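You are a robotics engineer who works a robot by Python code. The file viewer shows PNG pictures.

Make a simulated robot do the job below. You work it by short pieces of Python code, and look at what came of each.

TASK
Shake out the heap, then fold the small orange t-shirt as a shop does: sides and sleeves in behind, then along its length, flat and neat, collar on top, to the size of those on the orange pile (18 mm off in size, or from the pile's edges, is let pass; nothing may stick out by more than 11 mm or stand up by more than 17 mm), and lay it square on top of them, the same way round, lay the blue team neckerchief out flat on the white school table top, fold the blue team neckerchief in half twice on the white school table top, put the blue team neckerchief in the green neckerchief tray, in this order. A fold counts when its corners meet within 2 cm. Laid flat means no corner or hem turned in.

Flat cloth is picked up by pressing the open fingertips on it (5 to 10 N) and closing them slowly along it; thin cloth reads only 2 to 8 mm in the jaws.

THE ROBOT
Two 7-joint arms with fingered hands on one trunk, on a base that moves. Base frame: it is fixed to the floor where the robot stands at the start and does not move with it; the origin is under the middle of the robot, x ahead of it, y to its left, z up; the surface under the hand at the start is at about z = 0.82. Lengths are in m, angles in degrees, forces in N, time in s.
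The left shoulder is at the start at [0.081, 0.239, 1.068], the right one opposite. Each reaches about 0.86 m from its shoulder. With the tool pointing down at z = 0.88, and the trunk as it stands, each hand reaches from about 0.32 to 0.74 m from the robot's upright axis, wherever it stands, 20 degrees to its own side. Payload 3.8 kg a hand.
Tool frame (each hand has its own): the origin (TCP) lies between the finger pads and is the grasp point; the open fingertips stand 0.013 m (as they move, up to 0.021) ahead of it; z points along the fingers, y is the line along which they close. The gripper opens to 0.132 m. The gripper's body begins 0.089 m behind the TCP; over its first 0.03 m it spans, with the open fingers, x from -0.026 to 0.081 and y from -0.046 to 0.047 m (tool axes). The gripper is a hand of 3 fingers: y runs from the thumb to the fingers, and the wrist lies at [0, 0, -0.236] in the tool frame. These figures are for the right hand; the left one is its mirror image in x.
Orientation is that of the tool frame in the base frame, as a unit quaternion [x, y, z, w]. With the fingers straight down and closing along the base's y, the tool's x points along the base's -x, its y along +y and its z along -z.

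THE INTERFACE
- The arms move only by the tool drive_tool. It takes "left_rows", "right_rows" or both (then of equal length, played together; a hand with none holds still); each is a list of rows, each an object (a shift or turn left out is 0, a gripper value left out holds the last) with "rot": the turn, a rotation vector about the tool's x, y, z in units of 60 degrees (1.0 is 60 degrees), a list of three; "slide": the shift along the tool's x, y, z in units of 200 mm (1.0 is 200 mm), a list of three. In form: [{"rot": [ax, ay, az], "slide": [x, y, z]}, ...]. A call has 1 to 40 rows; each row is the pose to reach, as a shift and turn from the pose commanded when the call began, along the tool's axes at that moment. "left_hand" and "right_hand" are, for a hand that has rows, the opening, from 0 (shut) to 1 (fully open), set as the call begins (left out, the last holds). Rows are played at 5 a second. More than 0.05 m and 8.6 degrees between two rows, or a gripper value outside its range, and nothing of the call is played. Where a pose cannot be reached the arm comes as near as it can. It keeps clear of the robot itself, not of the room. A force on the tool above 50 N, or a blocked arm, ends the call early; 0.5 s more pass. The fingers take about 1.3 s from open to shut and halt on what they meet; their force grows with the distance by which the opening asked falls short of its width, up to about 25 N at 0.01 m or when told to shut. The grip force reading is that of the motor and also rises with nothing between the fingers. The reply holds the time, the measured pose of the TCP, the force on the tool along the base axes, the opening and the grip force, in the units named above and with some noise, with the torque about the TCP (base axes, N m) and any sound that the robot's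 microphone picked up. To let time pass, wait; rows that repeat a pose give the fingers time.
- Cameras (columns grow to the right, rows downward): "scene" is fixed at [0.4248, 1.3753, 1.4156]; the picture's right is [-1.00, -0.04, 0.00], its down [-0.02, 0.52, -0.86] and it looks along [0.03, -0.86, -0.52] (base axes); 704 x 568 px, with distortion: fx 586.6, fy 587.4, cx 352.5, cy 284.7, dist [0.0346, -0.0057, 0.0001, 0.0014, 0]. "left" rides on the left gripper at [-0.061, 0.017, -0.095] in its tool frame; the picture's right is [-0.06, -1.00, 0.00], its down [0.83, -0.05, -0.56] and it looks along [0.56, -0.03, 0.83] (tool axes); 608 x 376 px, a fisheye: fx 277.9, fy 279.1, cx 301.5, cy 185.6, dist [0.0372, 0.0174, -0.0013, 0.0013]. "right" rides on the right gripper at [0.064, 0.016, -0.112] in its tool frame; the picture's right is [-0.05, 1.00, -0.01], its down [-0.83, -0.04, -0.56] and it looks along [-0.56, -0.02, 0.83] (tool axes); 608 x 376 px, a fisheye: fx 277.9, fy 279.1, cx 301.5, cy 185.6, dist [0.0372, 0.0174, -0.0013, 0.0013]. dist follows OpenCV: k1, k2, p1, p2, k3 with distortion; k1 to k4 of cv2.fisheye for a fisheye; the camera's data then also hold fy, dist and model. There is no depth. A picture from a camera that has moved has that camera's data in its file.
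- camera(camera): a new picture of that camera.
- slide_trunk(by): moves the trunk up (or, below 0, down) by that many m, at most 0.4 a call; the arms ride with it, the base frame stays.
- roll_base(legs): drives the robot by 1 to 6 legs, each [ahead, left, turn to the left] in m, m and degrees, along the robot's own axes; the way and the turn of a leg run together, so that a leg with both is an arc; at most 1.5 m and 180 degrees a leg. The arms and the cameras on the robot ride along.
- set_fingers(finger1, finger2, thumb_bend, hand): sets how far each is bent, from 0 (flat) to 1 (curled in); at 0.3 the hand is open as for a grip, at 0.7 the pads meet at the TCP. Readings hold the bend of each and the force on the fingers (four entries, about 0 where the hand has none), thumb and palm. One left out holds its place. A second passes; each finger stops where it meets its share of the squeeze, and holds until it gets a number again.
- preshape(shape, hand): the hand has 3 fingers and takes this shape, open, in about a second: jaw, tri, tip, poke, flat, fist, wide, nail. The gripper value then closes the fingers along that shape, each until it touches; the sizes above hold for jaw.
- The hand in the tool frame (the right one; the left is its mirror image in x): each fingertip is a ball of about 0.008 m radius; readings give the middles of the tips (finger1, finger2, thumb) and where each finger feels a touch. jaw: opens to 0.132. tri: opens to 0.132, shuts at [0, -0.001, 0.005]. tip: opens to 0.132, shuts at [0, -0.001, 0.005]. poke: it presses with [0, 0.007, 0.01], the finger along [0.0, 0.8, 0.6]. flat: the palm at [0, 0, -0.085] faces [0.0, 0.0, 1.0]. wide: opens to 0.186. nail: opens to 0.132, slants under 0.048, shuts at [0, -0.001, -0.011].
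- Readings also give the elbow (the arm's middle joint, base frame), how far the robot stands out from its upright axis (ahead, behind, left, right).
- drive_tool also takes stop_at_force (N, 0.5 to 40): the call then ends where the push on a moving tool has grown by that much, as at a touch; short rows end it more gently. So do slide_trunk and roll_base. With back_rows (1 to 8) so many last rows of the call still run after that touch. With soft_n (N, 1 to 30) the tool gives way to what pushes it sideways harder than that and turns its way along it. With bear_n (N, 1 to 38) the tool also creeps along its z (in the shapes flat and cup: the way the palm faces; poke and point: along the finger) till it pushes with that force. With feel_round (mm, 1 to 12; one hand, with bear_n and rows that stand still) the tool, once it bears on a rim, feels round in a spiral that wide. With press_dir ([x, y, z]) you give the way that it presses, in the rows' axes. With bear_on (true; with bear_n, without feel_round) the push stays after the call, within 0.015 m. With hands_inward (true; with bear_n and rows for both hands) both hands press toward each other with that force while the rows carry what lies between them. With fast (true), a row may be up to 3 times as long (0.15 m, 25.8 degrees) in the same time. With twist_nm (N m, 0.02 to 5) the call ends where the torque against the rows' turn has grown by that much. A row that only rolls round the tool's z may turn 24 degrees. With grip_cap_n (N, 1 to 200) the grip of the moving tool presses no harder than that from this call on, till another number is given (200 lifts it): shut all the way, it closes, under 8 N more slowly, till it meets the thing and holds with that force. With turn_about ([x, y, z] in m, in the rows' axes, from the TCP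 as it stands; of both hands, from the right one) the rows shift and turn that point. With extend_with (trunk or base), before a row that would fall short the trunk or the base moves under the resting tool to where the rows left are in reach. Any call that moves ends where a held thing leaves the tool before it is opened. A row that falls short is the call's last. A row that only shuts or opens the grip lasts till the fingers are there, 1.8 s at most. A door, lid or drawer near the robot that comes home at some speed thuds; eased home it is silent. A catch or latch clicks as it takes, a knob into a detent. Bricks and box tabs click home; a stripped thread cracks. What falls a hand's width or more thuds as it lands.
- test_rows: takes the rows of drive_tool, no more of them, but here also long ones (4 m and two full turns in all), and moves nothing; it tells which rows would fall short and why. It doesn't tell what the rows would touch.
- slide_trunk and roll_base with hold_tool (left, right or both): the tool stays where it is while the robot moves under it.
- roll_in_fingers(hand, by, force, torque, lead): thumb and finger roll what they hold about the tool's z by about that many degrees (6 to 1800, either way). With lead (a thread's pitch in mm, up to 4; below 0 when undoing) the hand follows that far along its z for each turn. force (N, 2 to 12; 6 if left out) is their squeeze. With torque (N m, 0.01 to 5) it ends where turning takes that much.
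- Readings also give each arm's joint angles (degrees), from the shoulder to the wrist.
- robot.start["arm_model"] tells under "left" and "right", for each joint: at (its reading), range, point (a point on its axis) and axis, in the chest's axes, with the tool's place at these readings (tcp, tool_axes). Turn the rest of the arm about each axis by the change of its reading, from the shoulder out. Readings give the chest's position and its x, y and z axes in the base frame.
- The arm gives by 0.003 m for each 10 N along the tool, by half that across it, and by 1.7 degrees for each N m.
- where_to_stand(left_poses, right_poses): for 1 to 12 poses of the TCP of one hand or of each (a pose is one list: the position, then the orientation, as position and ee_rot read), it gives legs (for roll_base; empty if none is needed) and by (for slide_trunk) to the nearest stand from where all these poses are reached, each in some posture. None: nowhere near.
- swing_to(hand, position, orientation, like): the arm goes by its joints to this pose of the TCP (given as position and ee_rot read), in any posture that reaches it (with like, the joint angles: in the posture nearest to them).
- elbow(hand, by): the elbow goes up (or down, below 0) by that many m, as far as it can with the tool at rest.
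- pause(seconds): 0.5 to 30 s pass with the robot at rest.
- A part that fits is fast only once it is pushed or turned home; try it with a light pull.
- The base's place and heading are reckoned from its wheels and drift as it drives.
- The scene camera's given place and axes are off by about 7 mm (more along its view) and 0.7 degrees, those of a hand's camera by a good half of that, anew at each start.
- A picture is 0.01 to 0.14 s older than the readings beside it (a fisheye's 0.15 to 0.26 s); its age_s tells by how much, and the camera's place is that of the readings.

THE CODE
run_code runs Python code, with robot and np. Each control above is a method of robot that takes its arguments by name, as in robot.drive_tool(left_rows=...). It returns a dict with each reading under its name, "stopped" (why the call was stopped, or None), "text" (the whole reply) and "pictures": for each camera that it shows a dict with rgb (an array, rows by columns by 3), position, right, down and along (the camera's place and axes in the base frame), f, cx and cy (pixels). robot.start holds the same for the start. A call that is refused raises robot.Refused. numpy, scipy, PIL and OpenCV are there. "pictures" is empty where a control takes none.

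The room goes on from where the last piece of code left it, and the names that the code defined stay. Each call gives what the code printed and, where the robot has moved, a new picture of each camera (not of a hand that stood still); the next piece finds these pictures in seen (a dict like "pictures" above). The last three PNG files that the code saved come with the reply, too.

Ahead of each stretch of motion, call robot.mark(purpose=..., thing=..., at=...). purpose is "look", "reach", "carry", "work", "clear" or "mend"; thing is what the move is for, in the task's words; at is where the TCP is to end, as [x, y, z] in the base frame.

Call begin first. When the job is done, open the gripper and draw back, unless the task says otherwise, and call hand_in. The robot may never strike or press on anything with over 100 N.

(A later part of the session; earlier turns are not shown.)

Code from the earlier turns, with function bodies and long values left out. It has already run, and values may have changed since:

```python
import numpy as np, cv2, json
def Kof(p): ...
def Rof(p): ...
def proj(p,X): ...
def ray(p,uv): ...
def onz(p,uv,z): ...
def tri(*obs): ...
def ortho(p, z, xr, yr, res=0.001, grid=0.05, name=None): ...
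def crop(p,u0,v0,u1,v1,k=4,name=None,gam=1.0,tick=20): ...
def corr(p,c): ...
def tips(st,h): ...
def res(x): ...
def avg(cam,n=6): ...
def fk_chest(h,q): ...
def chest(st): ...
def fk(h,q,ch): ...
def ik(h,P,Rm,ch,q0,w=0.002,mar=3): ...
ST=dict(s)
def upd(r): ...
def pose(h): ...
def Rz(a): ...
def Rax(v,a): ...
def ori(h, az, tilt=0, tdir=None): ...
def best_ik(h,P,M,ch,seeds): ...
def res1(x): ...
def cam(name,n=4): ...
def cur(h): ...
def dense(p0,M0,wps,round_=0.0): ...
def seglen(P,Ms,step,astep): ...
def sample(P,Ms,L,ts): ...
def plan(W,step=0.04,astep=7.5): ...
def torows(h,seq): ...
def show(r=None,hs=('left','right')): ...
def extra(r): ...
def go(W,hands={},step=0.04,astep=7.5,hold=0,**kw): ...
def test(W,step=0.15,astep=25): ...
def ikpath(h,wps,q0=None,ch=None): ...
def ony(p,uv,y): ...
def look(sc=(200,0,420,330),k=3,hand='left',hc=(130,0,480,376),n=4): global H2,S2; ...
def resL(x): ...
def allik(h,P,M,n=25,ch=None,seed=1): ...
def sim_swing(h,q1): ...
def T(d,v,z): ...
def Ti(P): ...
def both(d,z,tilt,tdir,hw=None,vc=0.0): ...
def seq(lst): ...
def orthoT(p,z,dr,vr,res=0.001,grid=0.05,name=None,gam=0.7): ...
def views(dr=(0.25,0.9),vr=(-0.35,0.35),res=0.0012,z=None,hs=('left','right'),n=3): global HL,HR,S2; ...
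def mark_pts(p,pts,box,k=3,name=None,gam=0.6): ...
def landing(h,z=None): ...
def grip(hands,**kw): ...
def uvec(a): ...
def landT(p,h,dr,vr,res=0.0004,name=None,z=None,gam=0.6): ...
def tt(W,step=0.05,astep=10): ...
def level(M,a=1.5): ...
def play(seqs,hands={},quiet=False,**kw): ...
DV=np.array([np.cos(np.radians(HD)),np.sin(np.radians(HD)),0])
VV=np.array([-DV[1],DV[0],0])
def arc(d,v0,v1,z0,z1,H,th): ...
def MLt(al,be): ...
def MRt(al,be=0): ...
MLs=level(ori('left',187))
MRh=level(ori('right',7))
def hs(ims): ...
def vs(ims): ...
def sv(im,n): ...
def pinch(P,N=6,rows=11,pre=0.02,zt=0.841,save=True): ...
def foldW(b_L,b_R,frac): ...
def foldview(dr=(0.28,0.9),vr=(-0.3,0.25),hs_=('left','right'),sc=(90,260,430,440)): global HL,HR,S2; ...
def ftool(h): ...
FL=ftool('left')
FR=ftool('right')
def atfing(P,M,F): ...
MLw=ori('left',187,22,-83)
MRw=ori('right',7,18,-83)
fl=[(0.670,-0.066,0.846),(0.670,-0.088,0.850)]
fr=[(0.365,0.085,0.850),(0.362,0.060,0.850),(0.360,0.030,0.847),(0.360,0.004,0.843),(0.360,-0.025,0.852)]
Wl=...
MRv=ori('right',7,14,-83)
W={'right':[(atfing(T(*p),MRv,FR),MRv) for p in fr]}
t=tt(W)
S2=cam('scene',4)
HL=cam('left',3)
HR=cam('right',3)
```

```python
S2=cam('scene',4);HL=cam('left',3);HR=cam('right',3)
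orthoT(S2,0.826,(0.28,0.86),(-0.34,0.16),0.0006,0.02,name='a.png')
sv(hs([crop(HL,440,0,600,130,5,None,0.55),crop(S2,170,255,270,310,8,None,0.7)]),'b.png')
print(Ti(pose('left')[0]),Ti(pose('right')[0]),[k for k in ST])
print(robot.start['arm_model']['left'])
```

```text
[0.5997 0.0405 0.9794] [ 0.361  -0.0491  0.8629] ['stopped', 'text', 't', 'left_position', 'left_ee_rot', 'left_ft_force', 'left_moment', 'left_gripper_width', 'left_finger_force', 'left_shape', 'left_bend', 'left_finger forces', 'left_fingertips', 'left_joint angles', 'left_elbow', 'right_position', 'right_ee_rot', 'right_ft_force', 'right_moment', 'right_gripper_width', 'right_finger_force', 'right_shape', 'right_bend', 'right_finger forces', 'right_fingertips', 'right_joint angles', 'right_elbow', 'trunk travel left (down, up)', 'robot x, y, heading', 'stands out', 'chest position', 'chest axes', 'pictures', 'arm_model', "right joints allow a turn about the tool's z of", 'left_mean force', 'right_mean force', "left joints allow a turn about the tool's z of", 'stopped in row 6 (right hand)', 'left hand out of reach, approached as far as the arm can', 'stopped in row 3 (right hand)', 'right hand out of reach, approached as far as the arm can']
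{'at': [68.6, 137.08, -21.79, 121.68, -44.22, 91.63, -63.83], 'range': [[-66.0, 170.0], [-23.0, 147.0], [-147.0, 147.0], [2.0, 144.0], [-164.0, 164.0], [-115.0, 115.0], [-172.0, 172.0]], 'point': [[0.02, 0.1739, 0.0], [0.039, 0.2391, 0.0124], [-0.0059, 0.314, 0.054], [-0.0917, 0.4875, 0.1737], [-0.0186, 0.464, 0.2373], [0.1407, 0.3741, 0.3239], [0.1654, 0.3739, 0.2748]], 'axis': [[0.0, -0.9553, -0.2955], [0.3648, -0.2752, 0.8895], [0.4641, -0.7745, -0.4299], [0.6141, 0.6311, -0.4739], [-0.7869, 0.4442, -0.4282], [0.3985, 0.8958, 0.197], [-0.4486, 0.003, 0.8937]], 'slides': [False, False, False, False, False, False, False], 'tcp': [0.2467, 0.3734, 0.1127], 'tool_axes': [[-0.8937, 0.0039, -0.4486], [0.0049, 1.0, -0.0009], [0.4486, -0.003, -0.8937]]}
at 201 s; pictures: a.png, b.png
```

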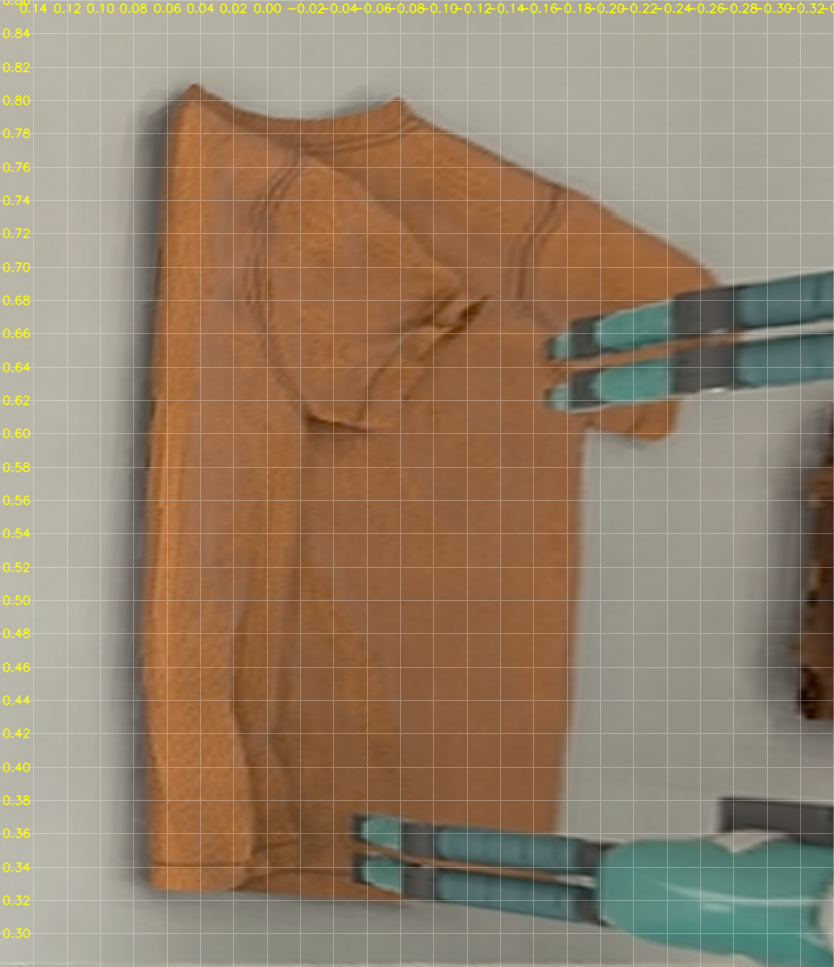

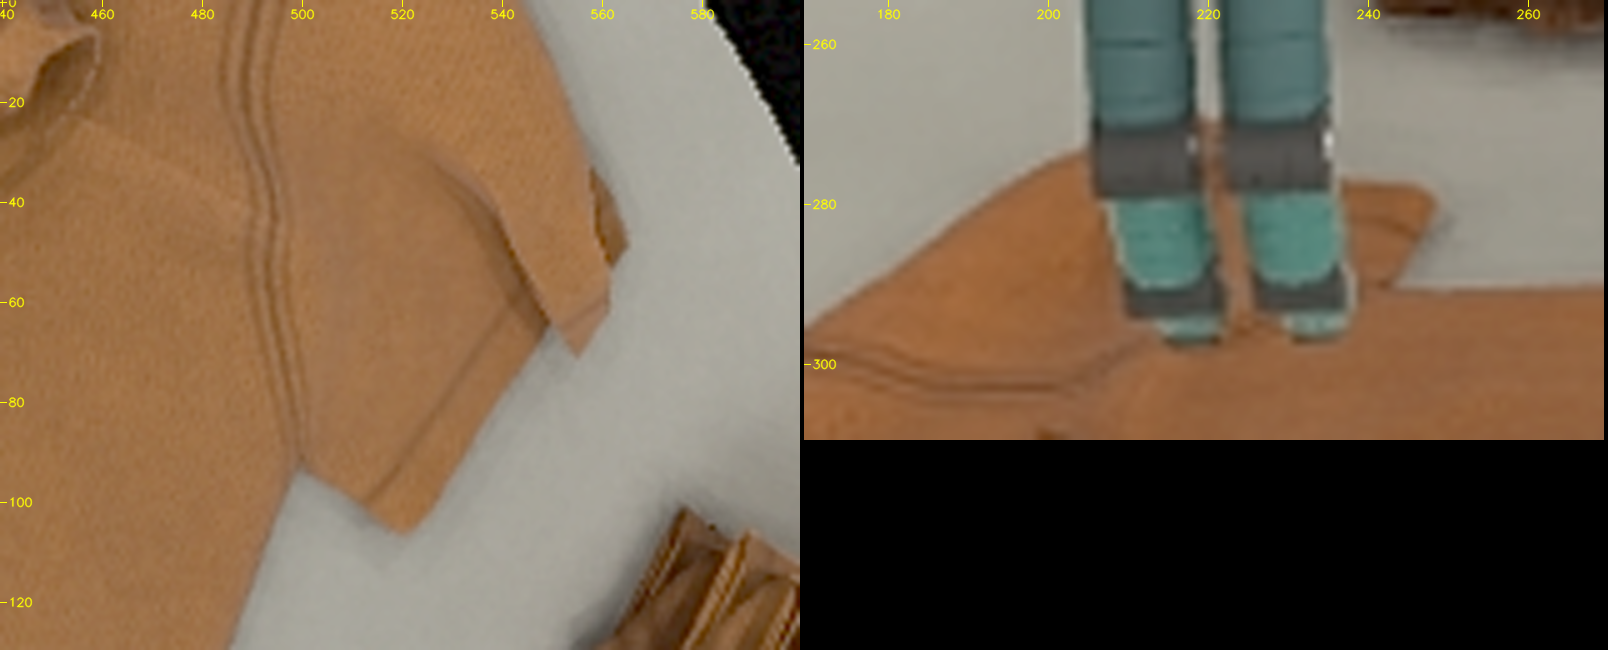

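```python
def tentR(d,v0,b,z0,zend,f):
    a=b-v0;v1=b+a-0.007
    ks=[0,0.25,0.5,0.75,1.0];vs_=[v0,v0+0.42*a,b-0.002,b+0.55*a,v1];zs=[z0,z0+0.56*a,z0+0.90*a,z0+0.50*a+0.004,zend]
    return T(d,np.interp(f,ks,vs_),np.interp(f,ks,zs))
def foldW2(bR,bL,frac,tR=24,tL=36,fw=8,pR=(0.675,-0.228),pL=(0.355,-0.132)):
    return {'right':[(tentR(pR[0],pR[1],bR,0.84,0.858,f),Rax(VV,-fw*f)@Rax(DV,-tR*f)@MRh) for f in frac],
            'left':[(tentR(pL[0],pL[1],bL,0.84,0.853,f),Rax(DV,-tL*f)@MLs) for f in frac]}
WA={'right':[(T(0.38,-0.10,0.90),ori('right',7,8,-83)),(T(0.50,-0.20,0.94),MRh),(T(0.62,-0.228,0.93),MRh),(T(0.675,-0.228,0.885),MRh)],
    'left':[(T(0.57,0.05,0.98),MLs),(T(0.46,0.04,0.96),MLs),(T(0.37,-0.04,0.93),MLs),(T(0.355,-0.132,0.885),MLs)]}
print(tt(WA))
WF=foldW2(-0.127,-0.108,[0,0.25,0.5,0.75,1])
print([ (M[:,2]@VV).round(2) for p,M in WF['right']])
print(tt({h:WA[h]+WF[h] for h in WA}))
```

```text
['every row is in reach']
[np.float64(0.03), np.float64(-0.08), np.float64(-0.18), np.float64(-0.28), np.float64(-0.38)]
['every row is in reach']
at 201 s; pictures: scene
```

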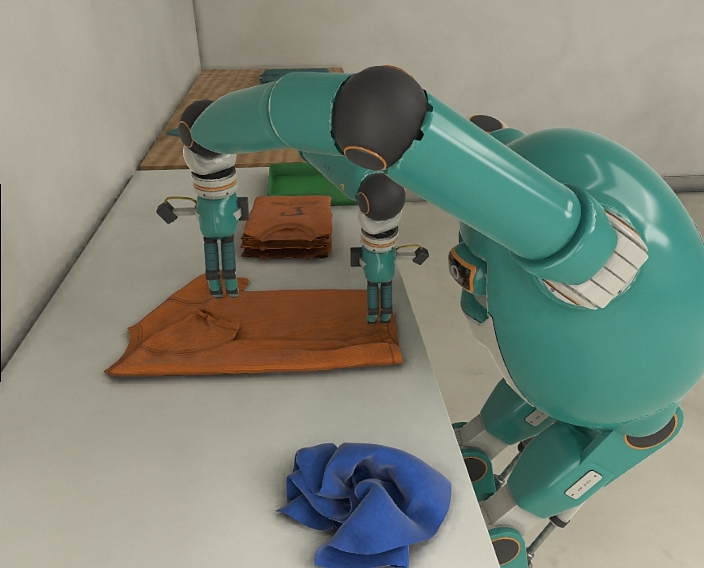

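```python
robot.mark(purpose='reach',thing='small orange t-shirt',at=list(map(float,WA['right'][-1][0])))
r=go(WA,hands={'left':0.033,'right':0.034},step=0.04)
S2=cam('scene',4);HL=cam('left',3);HR=cam('right',3)
sv(hs([landT(HL,'left',(0.26,0.46),(-0.24,0.12),0.0005),landT(HR,'right',(0.56,0.84),(-0.32,0.1),0.0005)]),'c.png')
print(Ti(ST['left_elbow']),Ti(ST['right_elbow']))
```

```text
> left joints allow a turn about the tool's z of: [190.0, -170.0]
  > right joints allow a turn about the tool's z of: [220.0, -120.0]
right [0.7497 0.3466 0.8853] z [-0.01  0.03 -1.  ] y [-0.12  0.99  0.03] w 0.0342 gf 0.0 F [0.9, -3.5, -0.5] q [111.3, 60.6, -75.2, 74.1, 97.1, -90.0, -51.3]
left [0.4203 0.4029 0.8841] z [-0.01  0.03 -1.  ] y [-0.12  0.99  0.03] w 0.0319 gf 0.1 F [0.2, 0.0, -0.5] q [150.5, 17.7, -98.1, 103.9, -60.5, 62.7, 15.3]
[0.4021 0.1226 1.252 ] [ 0.4237 -0.3988  1.1141]
at 204 s; pictures: scene, right, left, c.png
```

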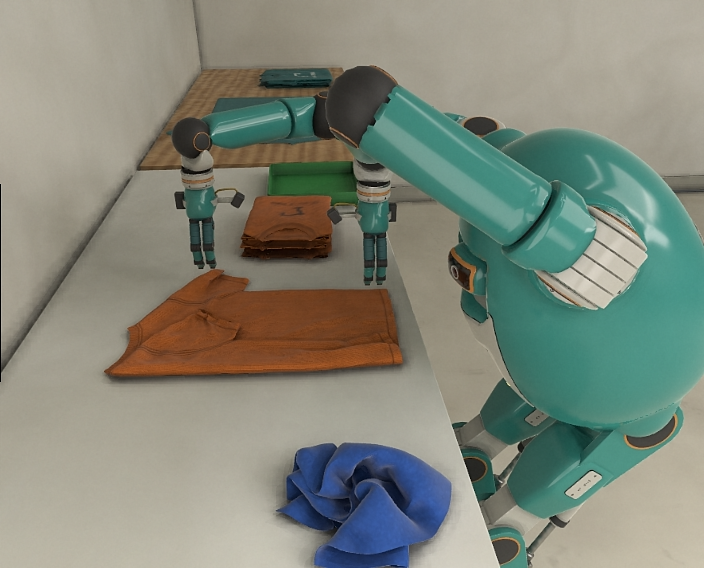

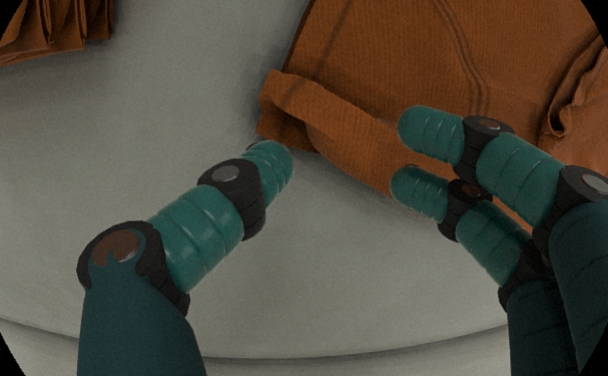

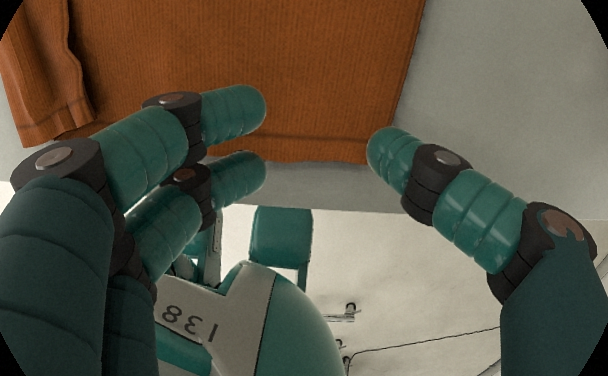

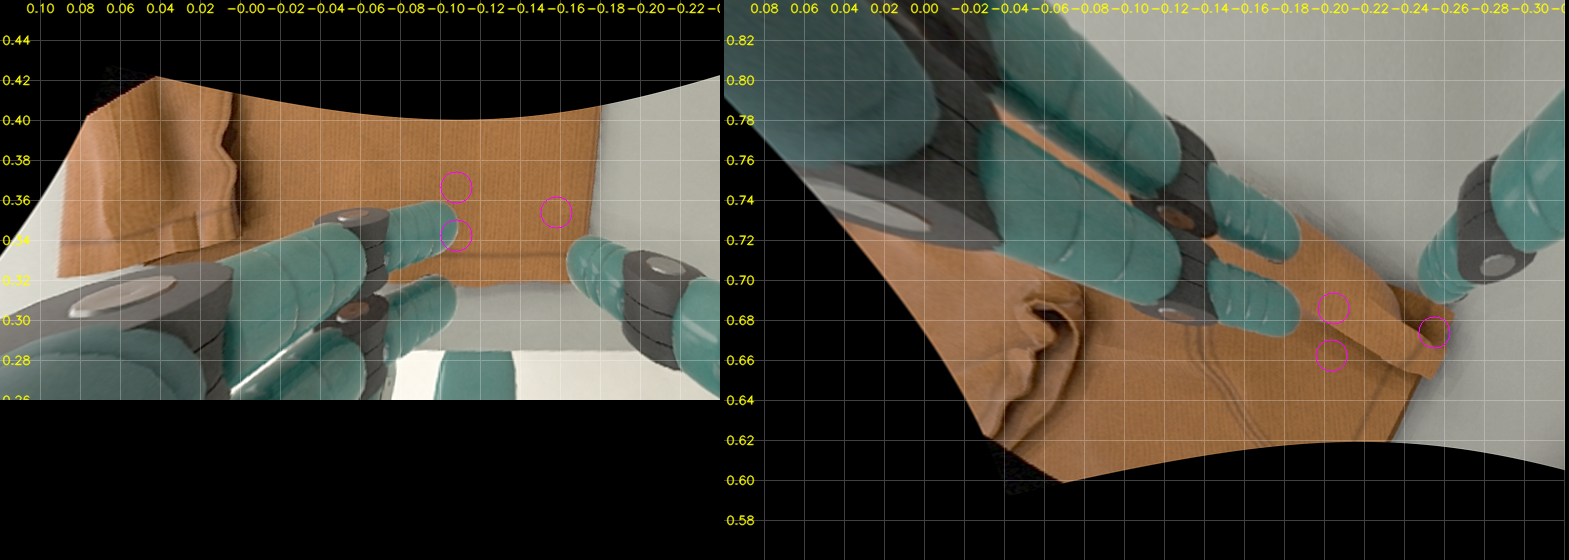

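```python
robot.mark(purpose='reach',thing='small orange t-shirt',at=list(map(float,T(0.674,-0.220,0.838))))
pinch({'right':((0.674,-0.220),MRh),'left':((0.358,-0.137),MLs)})
S2=cam('scene',4);orthoT(S2,0.826,(0.28,0.86),(-0.34,0.16),0.0006,0.02,name='a.png')
print(Ti(pose('left')[0]),Ti(pose('right')[0]))
```

```text
> left joints allow a turn about the tool's z of: [190.0, -180.0]
  > right joints allow a turn about the tool's z of: [220.0, -120.0]
  > left joints allow a turn about the tool's z of: [190.0, -180.0]
  > right joints allow a turn about the tool's z of: [220.0, -120.0]
right [0.7487 0.3556 0.8397] z [ 0.    0.02 -1.  ] y [-0.12  0.99  0.02] w 0.0342 gf 0.0 F [0.5, -4.1, 7.1] q [107.2, 58.4, -75.9, 74.6, 94.0, -85.7, -49.7]
left [0.4251 0.4004 0.8362] z [ 0.    0.02 -1.  ] y [-0.12  0.99  0.02] w 0.0332 gf 0.1 F [0.8, 1.1, 5.7] q [147.5, 14.0, -102.8, 103.4, -65.4, 57.0, 17.5]
  > left joints allow a turn about the tool's z of: [190.0, -180.0]
  > right joints allow a turn about the tool's z of: [220.0, -120.0]
right [0.7492 0.3569 0.84  ] z [ 0.    0.02 -1.  ] y [-0.12  0.99  0.02] w 0.0 gf 7.1 F [1.1, -2.5, 5.2] q [107.2, 58.4, -75.8, 74.5, 94.2, -85.6, -49.8]
left [0.4252 0.4001 0.837 ] z [ 0.    0.02 -1.  ] y [-0.12  0.99  0.02] w 0.0 gf 6.5 F [0.5, 0.1, 4.5] q [147.6, 14.2, -102.7, 103.5, -65.4, 57.0, 17.6]
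{'right': [[0.012, 0.0057, 0.0064], [-0.0128, 0.0065, 0.0058], [0.0003, -0.0096, 0.0041]], 'left': [[-0.012, 0.0063, 0.0059], [0.0127, 0.0067, 0.0065], [0.0005, -0.0102, 0.0052]]}
[ 0.3584 -0.1368  0.837 ] [ 0.6747 -0.2192  0.84  ]
at 209 s; pictures: scene, right, left, c.png, a.png
```

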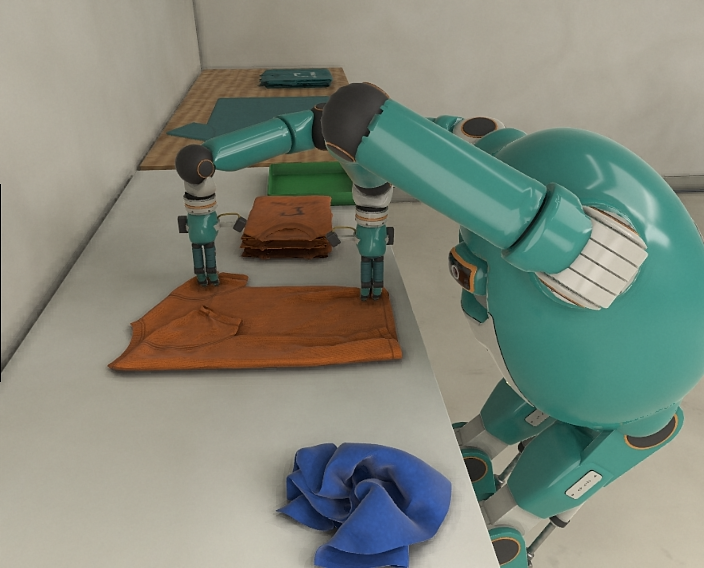

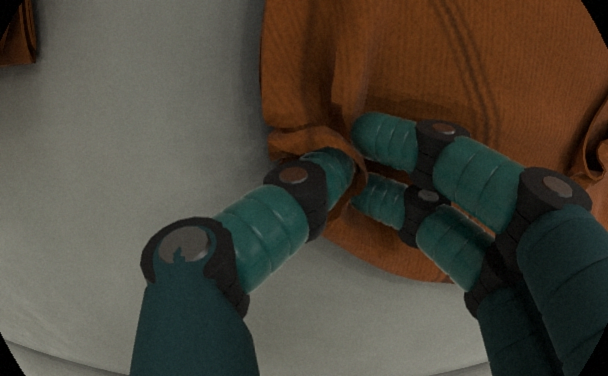

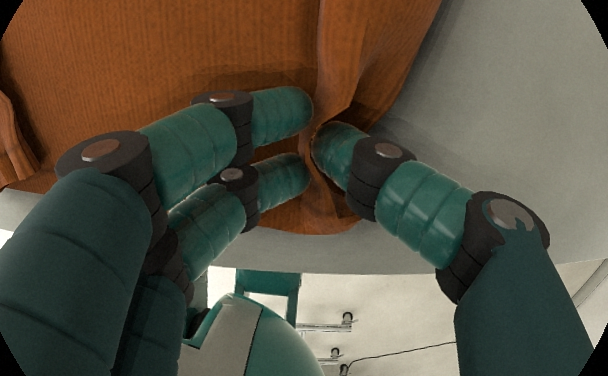

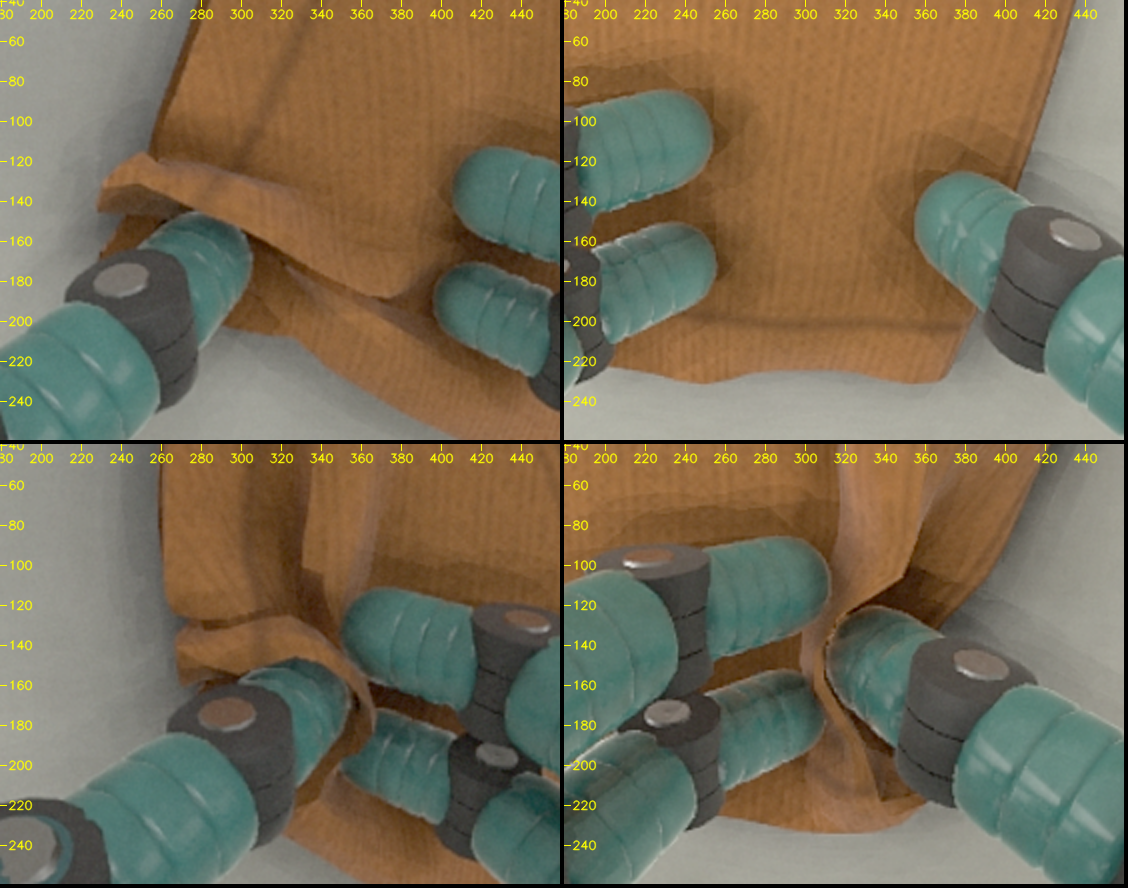

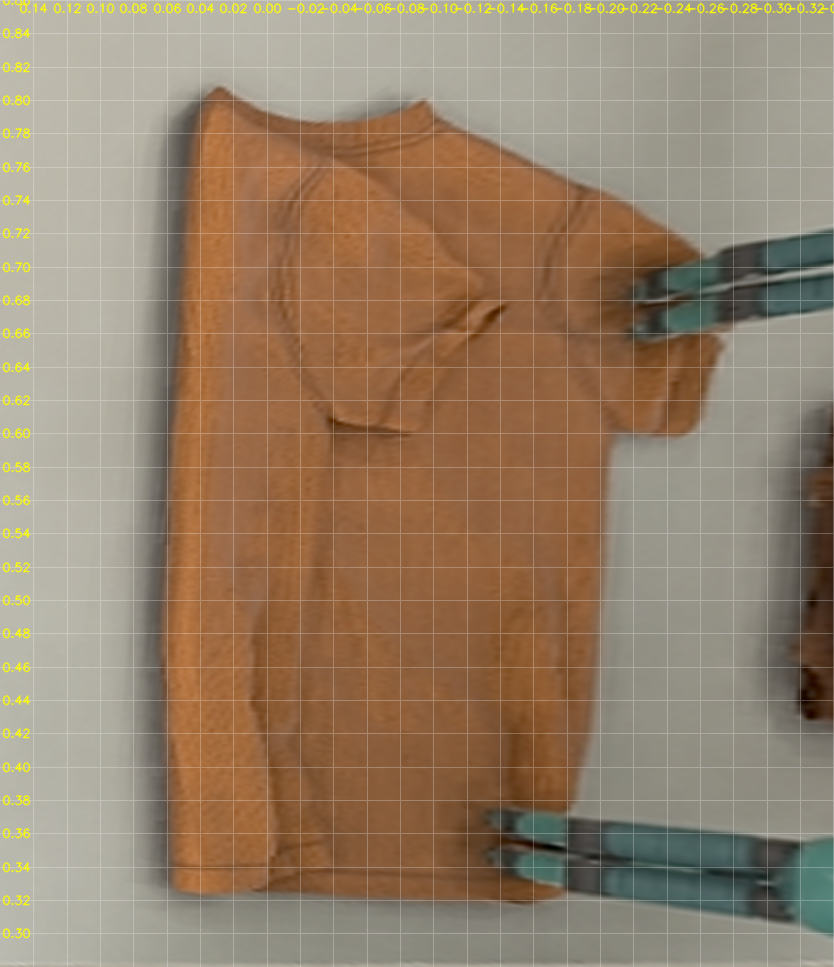

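```python
WF=foldW2(-0.125,-0.111,[0.12,0.25,0.5,0.75,1],pR=(0.675,-0.219),pL=(0.358,-0.137),tL=30,fw=4)
t=tt(WF);print(t)
if 'every' in t[0]:
    robot.mark(purpose='work',thing='small orange t-shirt',at=list(map(float,WF['right'][-1][0])))
    r=go(WF,step=0.02,astep=4,grip_cap_n=20)
S2=cam('scene',4);HL=cam('left',3);HR=cam('right',3)
orthoT(S2,0.829,(0.28,0.86),(-0.24,0.16),0.0006,0.02,name='a.png')
sv(hs([landT(HL,'left',(0.26,0.46),(-0.24,0.12),0.0005),landT(HR,'right',(0.56,0.84),(-0.22,0.1),0.0005)]),'c.png')
crop(S2,60,200,480,480,3,'b.png',0.75,20)
print(Ti(pose('left')[0]),Ti(pose('right')[0]))
```

```text
['every row is in reach']
  > left joints allow a turn about the tool's z of: [280.0, -140.0]
  > right joints allow a turn about the tool's z of: [210.0, -130.0]
right [0.7269 0.5358 0.8547] z [ 0.11 -0.37 -0.92] y [-0.08  0.92 -0.38] w 0.0 gf 20.2 F [0.1, -2.7, -0.2] q [120.7, 19.8, -85.7, 48.7, 83.6, -100.2, -35.5]
left [0.4198 0.4449 0.8507] z [ 0.05 -0.47 -0.88] y [-0.12  0.87 -0.47] w 0.0 gf 19.8 F [-0.1, 0.1, -0.1] q [143.2, 39.2, -109.8, 132.6, -106.7, 28.4, 43.3]
[ 0.3585 -0.0917  0.8507] [ 0.6744 -0.0389  0.8547]
at 212 s; pictures: scene, right, left, a.png, c.png, b.png
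```

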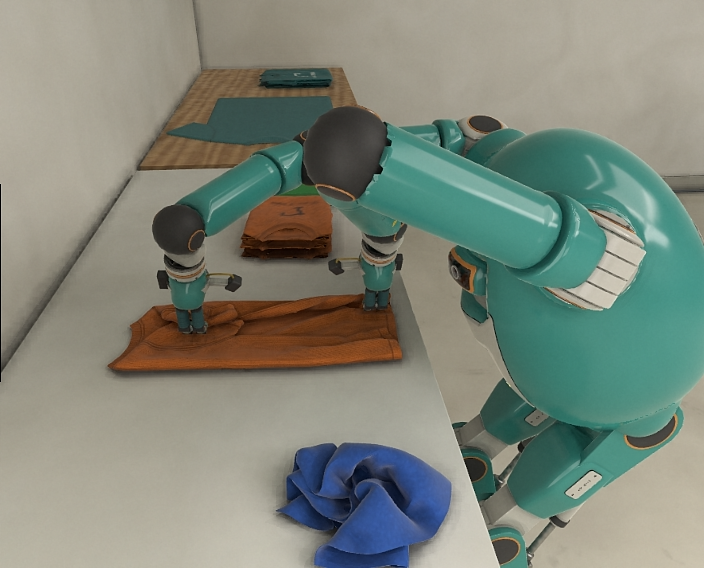

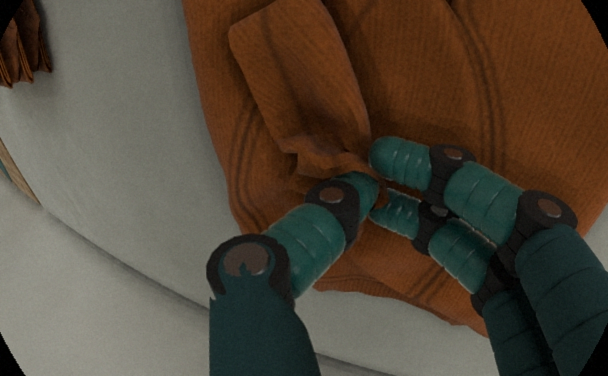

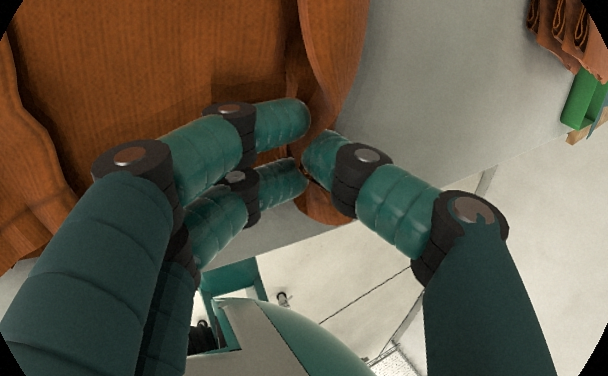

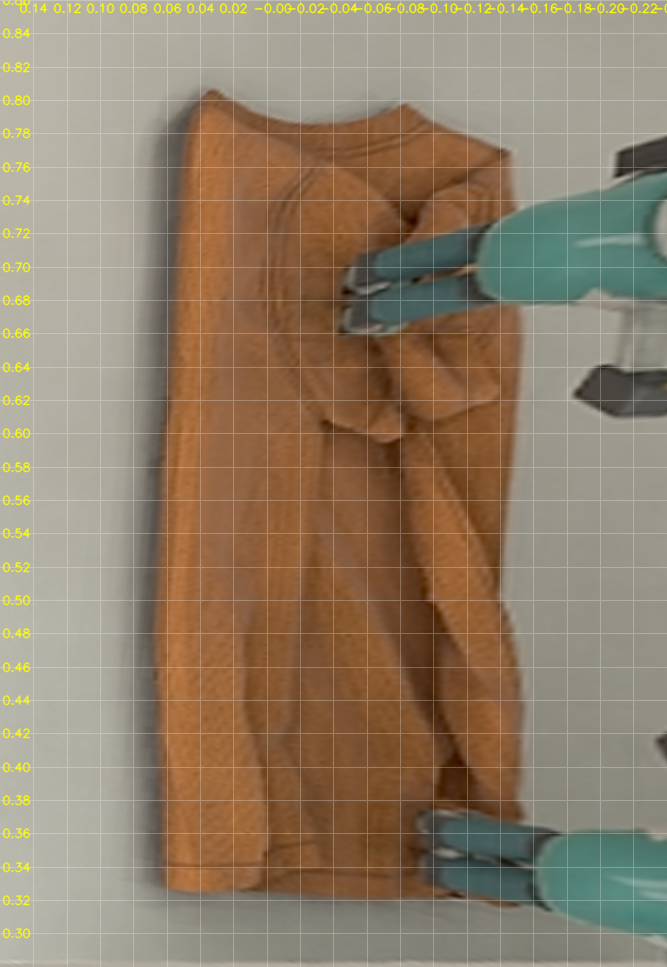

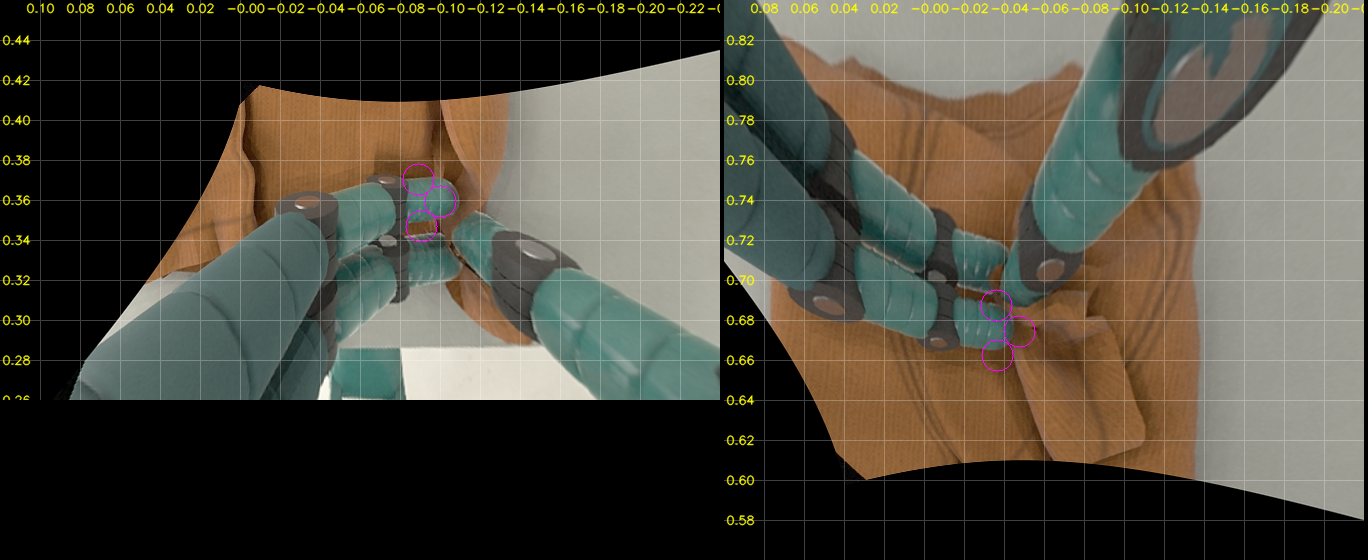

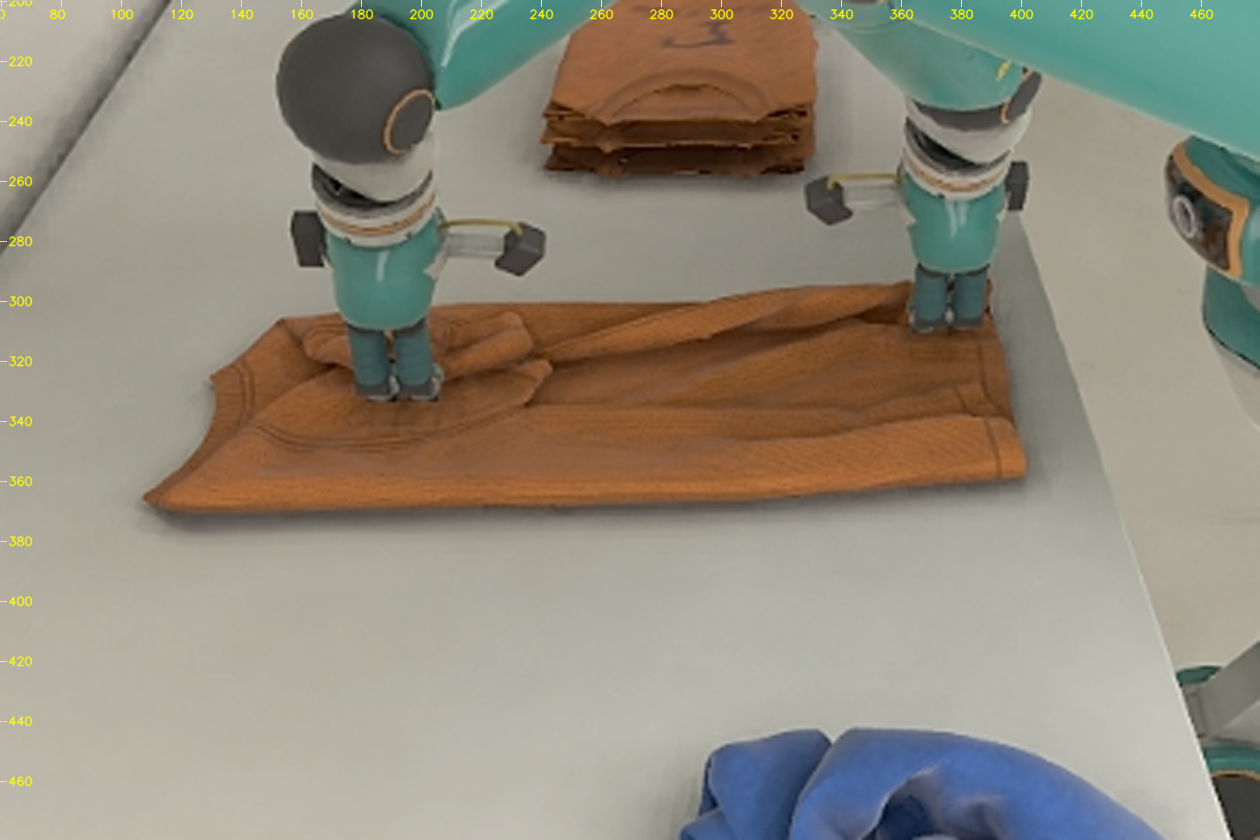

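```python
pr,Mr=pose('right');pl,Ml=pose('left')
W={'right':[(T(0.675,-0.017,0.857),Mr)],'left':[(T(0.358,-0.068,0.853),Ml)]}
t=tt(W);print(t)
robot.mark(purpose='work',thing='small orange t-shirt',at=list(map(float,W['right'][-1][0])))
r=go(W,step=0.01)
S2=cam('scene',4);HL=cam('left',3);HR=cam('right',3)
orthoT(S2,0.829,(0.28,0.86),(-0.24,0.16),0.0006,0.02,name='a.png')
sv(hs([landT(HL,'left',(0.26,0.46),(-0.24,0.12),0.0005),landT(HR,'right',(0.56,0.84),(-0.22,0.1),0.0005)]),'c.png')
sv(vs([crop(S2,90,270,430,390,4,None,0.75,20),hs([crop(HL,200,0,440,260,2,None,0.55),crop(HR,200,0,440,260,2,None,0.55)])]),'b.png')
print(Ti(pose('left')[0]),Ti(pose('right')[0]))
```

```text
['every row is in reach']
  > left joints allow a turn about the tool's z of: [270.0, -140.0]
  > right joints allow a turn about the tool's z of: [210.0, -130.0]
right [0.7243 0.5578 0.8574] z [ 0.11 -0.37 -0.92] y [-0.08  0.92 -0.38] w 0.0 gf 19.9 F [0.1, -2.7, -0.3] q [121.4, 14.8, -85.3, 41.9, 83.2, -100.5, -37.5]
left [0.4157 0.4686 0.8536] z [ 0.05 -0.47 -0.88] y [-0.12  0.87 -0.47] w 0.0 gf 20.1 F [0.4, -0.3, 0.0] q [143.4, 43.5, -111.5, 136.2, -107.9, 28.1, 42.3]
[ 0.3573 -0.0677  0.8536] [ 0.6745 -0.0167  0.8574]
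at 213 s; pictures: scene, right, left, a.png, c.png, b.png
```

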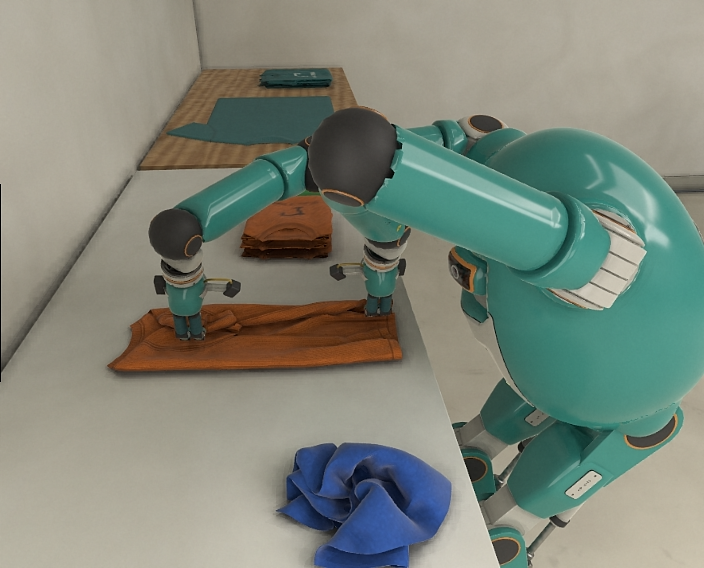

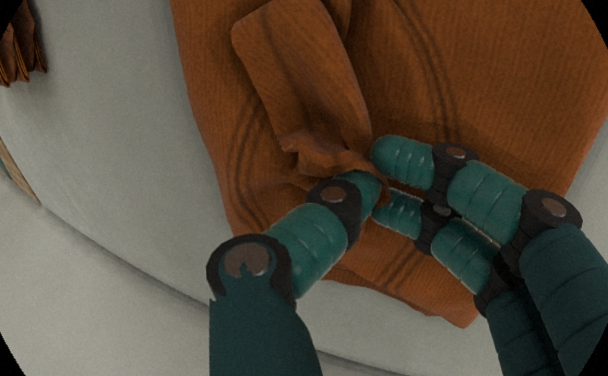

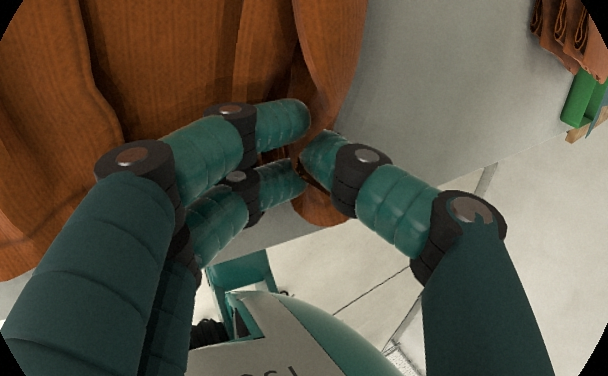

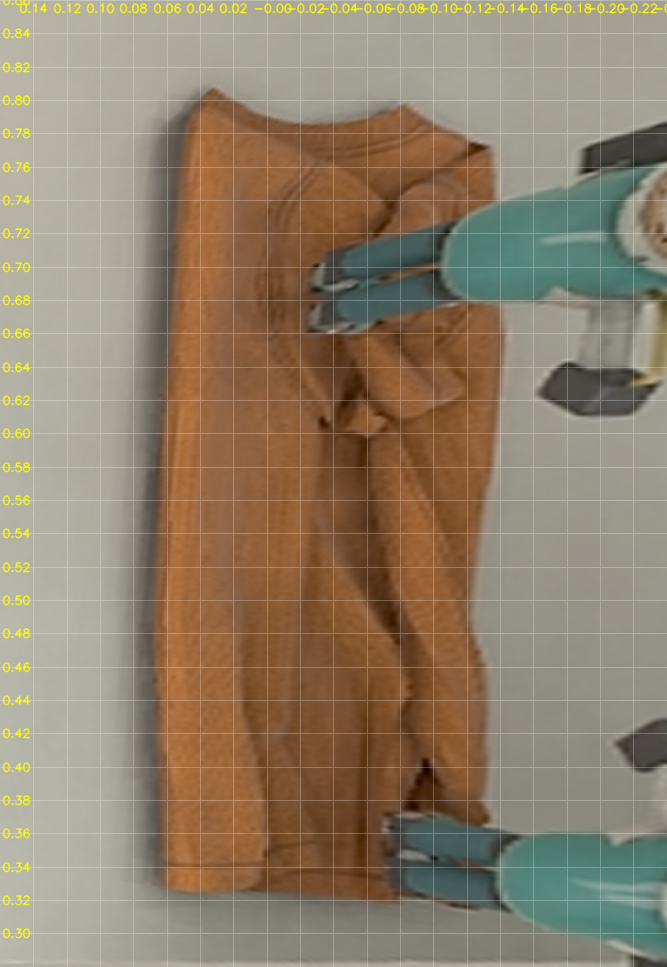

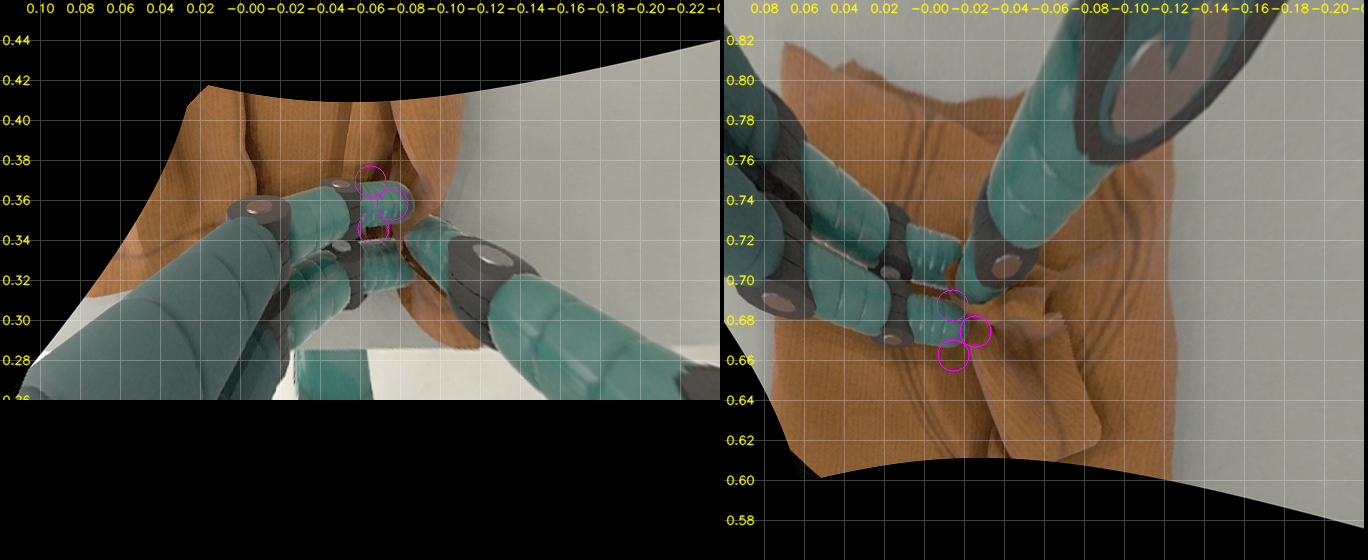

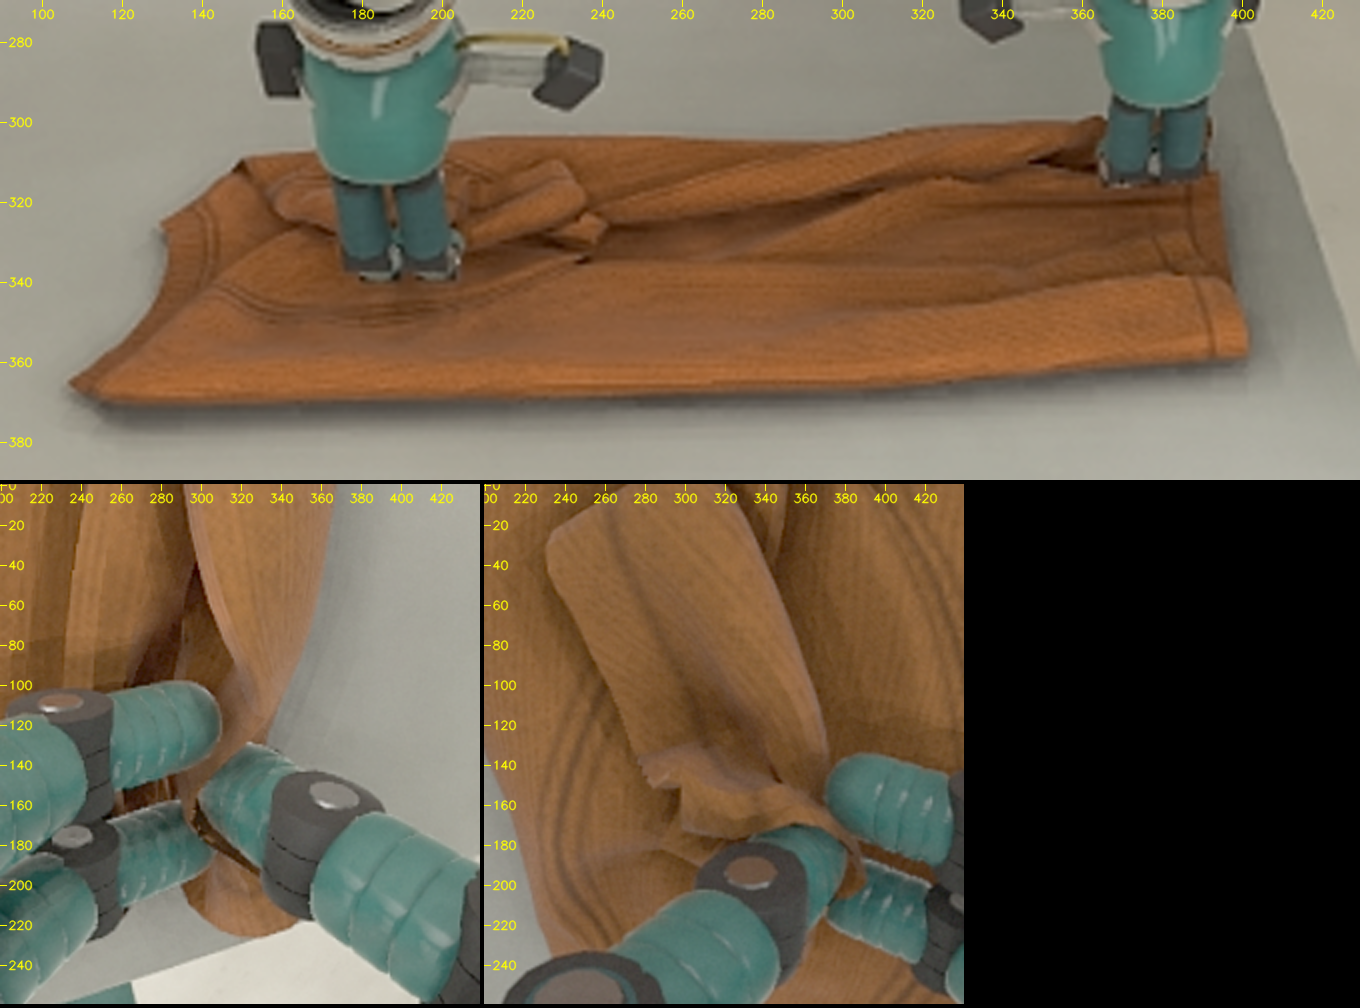

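```python
robot.mark(purpose='work',thing='small orange t-shirt',at=list(map(float,T(0.655,-0.045,0.862))))
r=grip({'right':0.036},grip_cap_n=200)
FR=ftool('right');print(FR)
HR=cam('right',3);S2=cam('scene',3)
sv(hs([landT(HR,'right',(0.56,0.84),(-0.22,0.1),0.0005,z=0.842),crop(HR,180,0,460,280,2,None,0.55)]),'c.png')
crop(S2,90,270,430,390,4,'b.png',0.75,20);print([Ti(t) for t in tips(ST,'right')],ST['left_finger_force'])
```

```text
> right joints allow a turn about the tool's z of: [210.0, -130.0]
right [0.7244 0.5578 0.8572] z [ 0.11 -0.37 -0.92] y [-0.08  0.92 -0.38] w 0.0374 gf 0.1 F [0.4, -2.7, 0.1] q [121.4, 14.9, -85.3, 42.0, 83.2, -100.5, -37.4]
[[ 0.0128  0.0256  0.0047]
 [-0.0121  0.0276  0.0041]
 [ 0.0002 -0.0276  0.004 ]]
[array([0.6629, 0.0052, 0.8422]), array([0.6877, 0.0072, 0.8438]), array([ 0.6739, -0.0438,  0.864 ])] 19.1
at 214 s; pictures: scene, right, c.png, b.png
```

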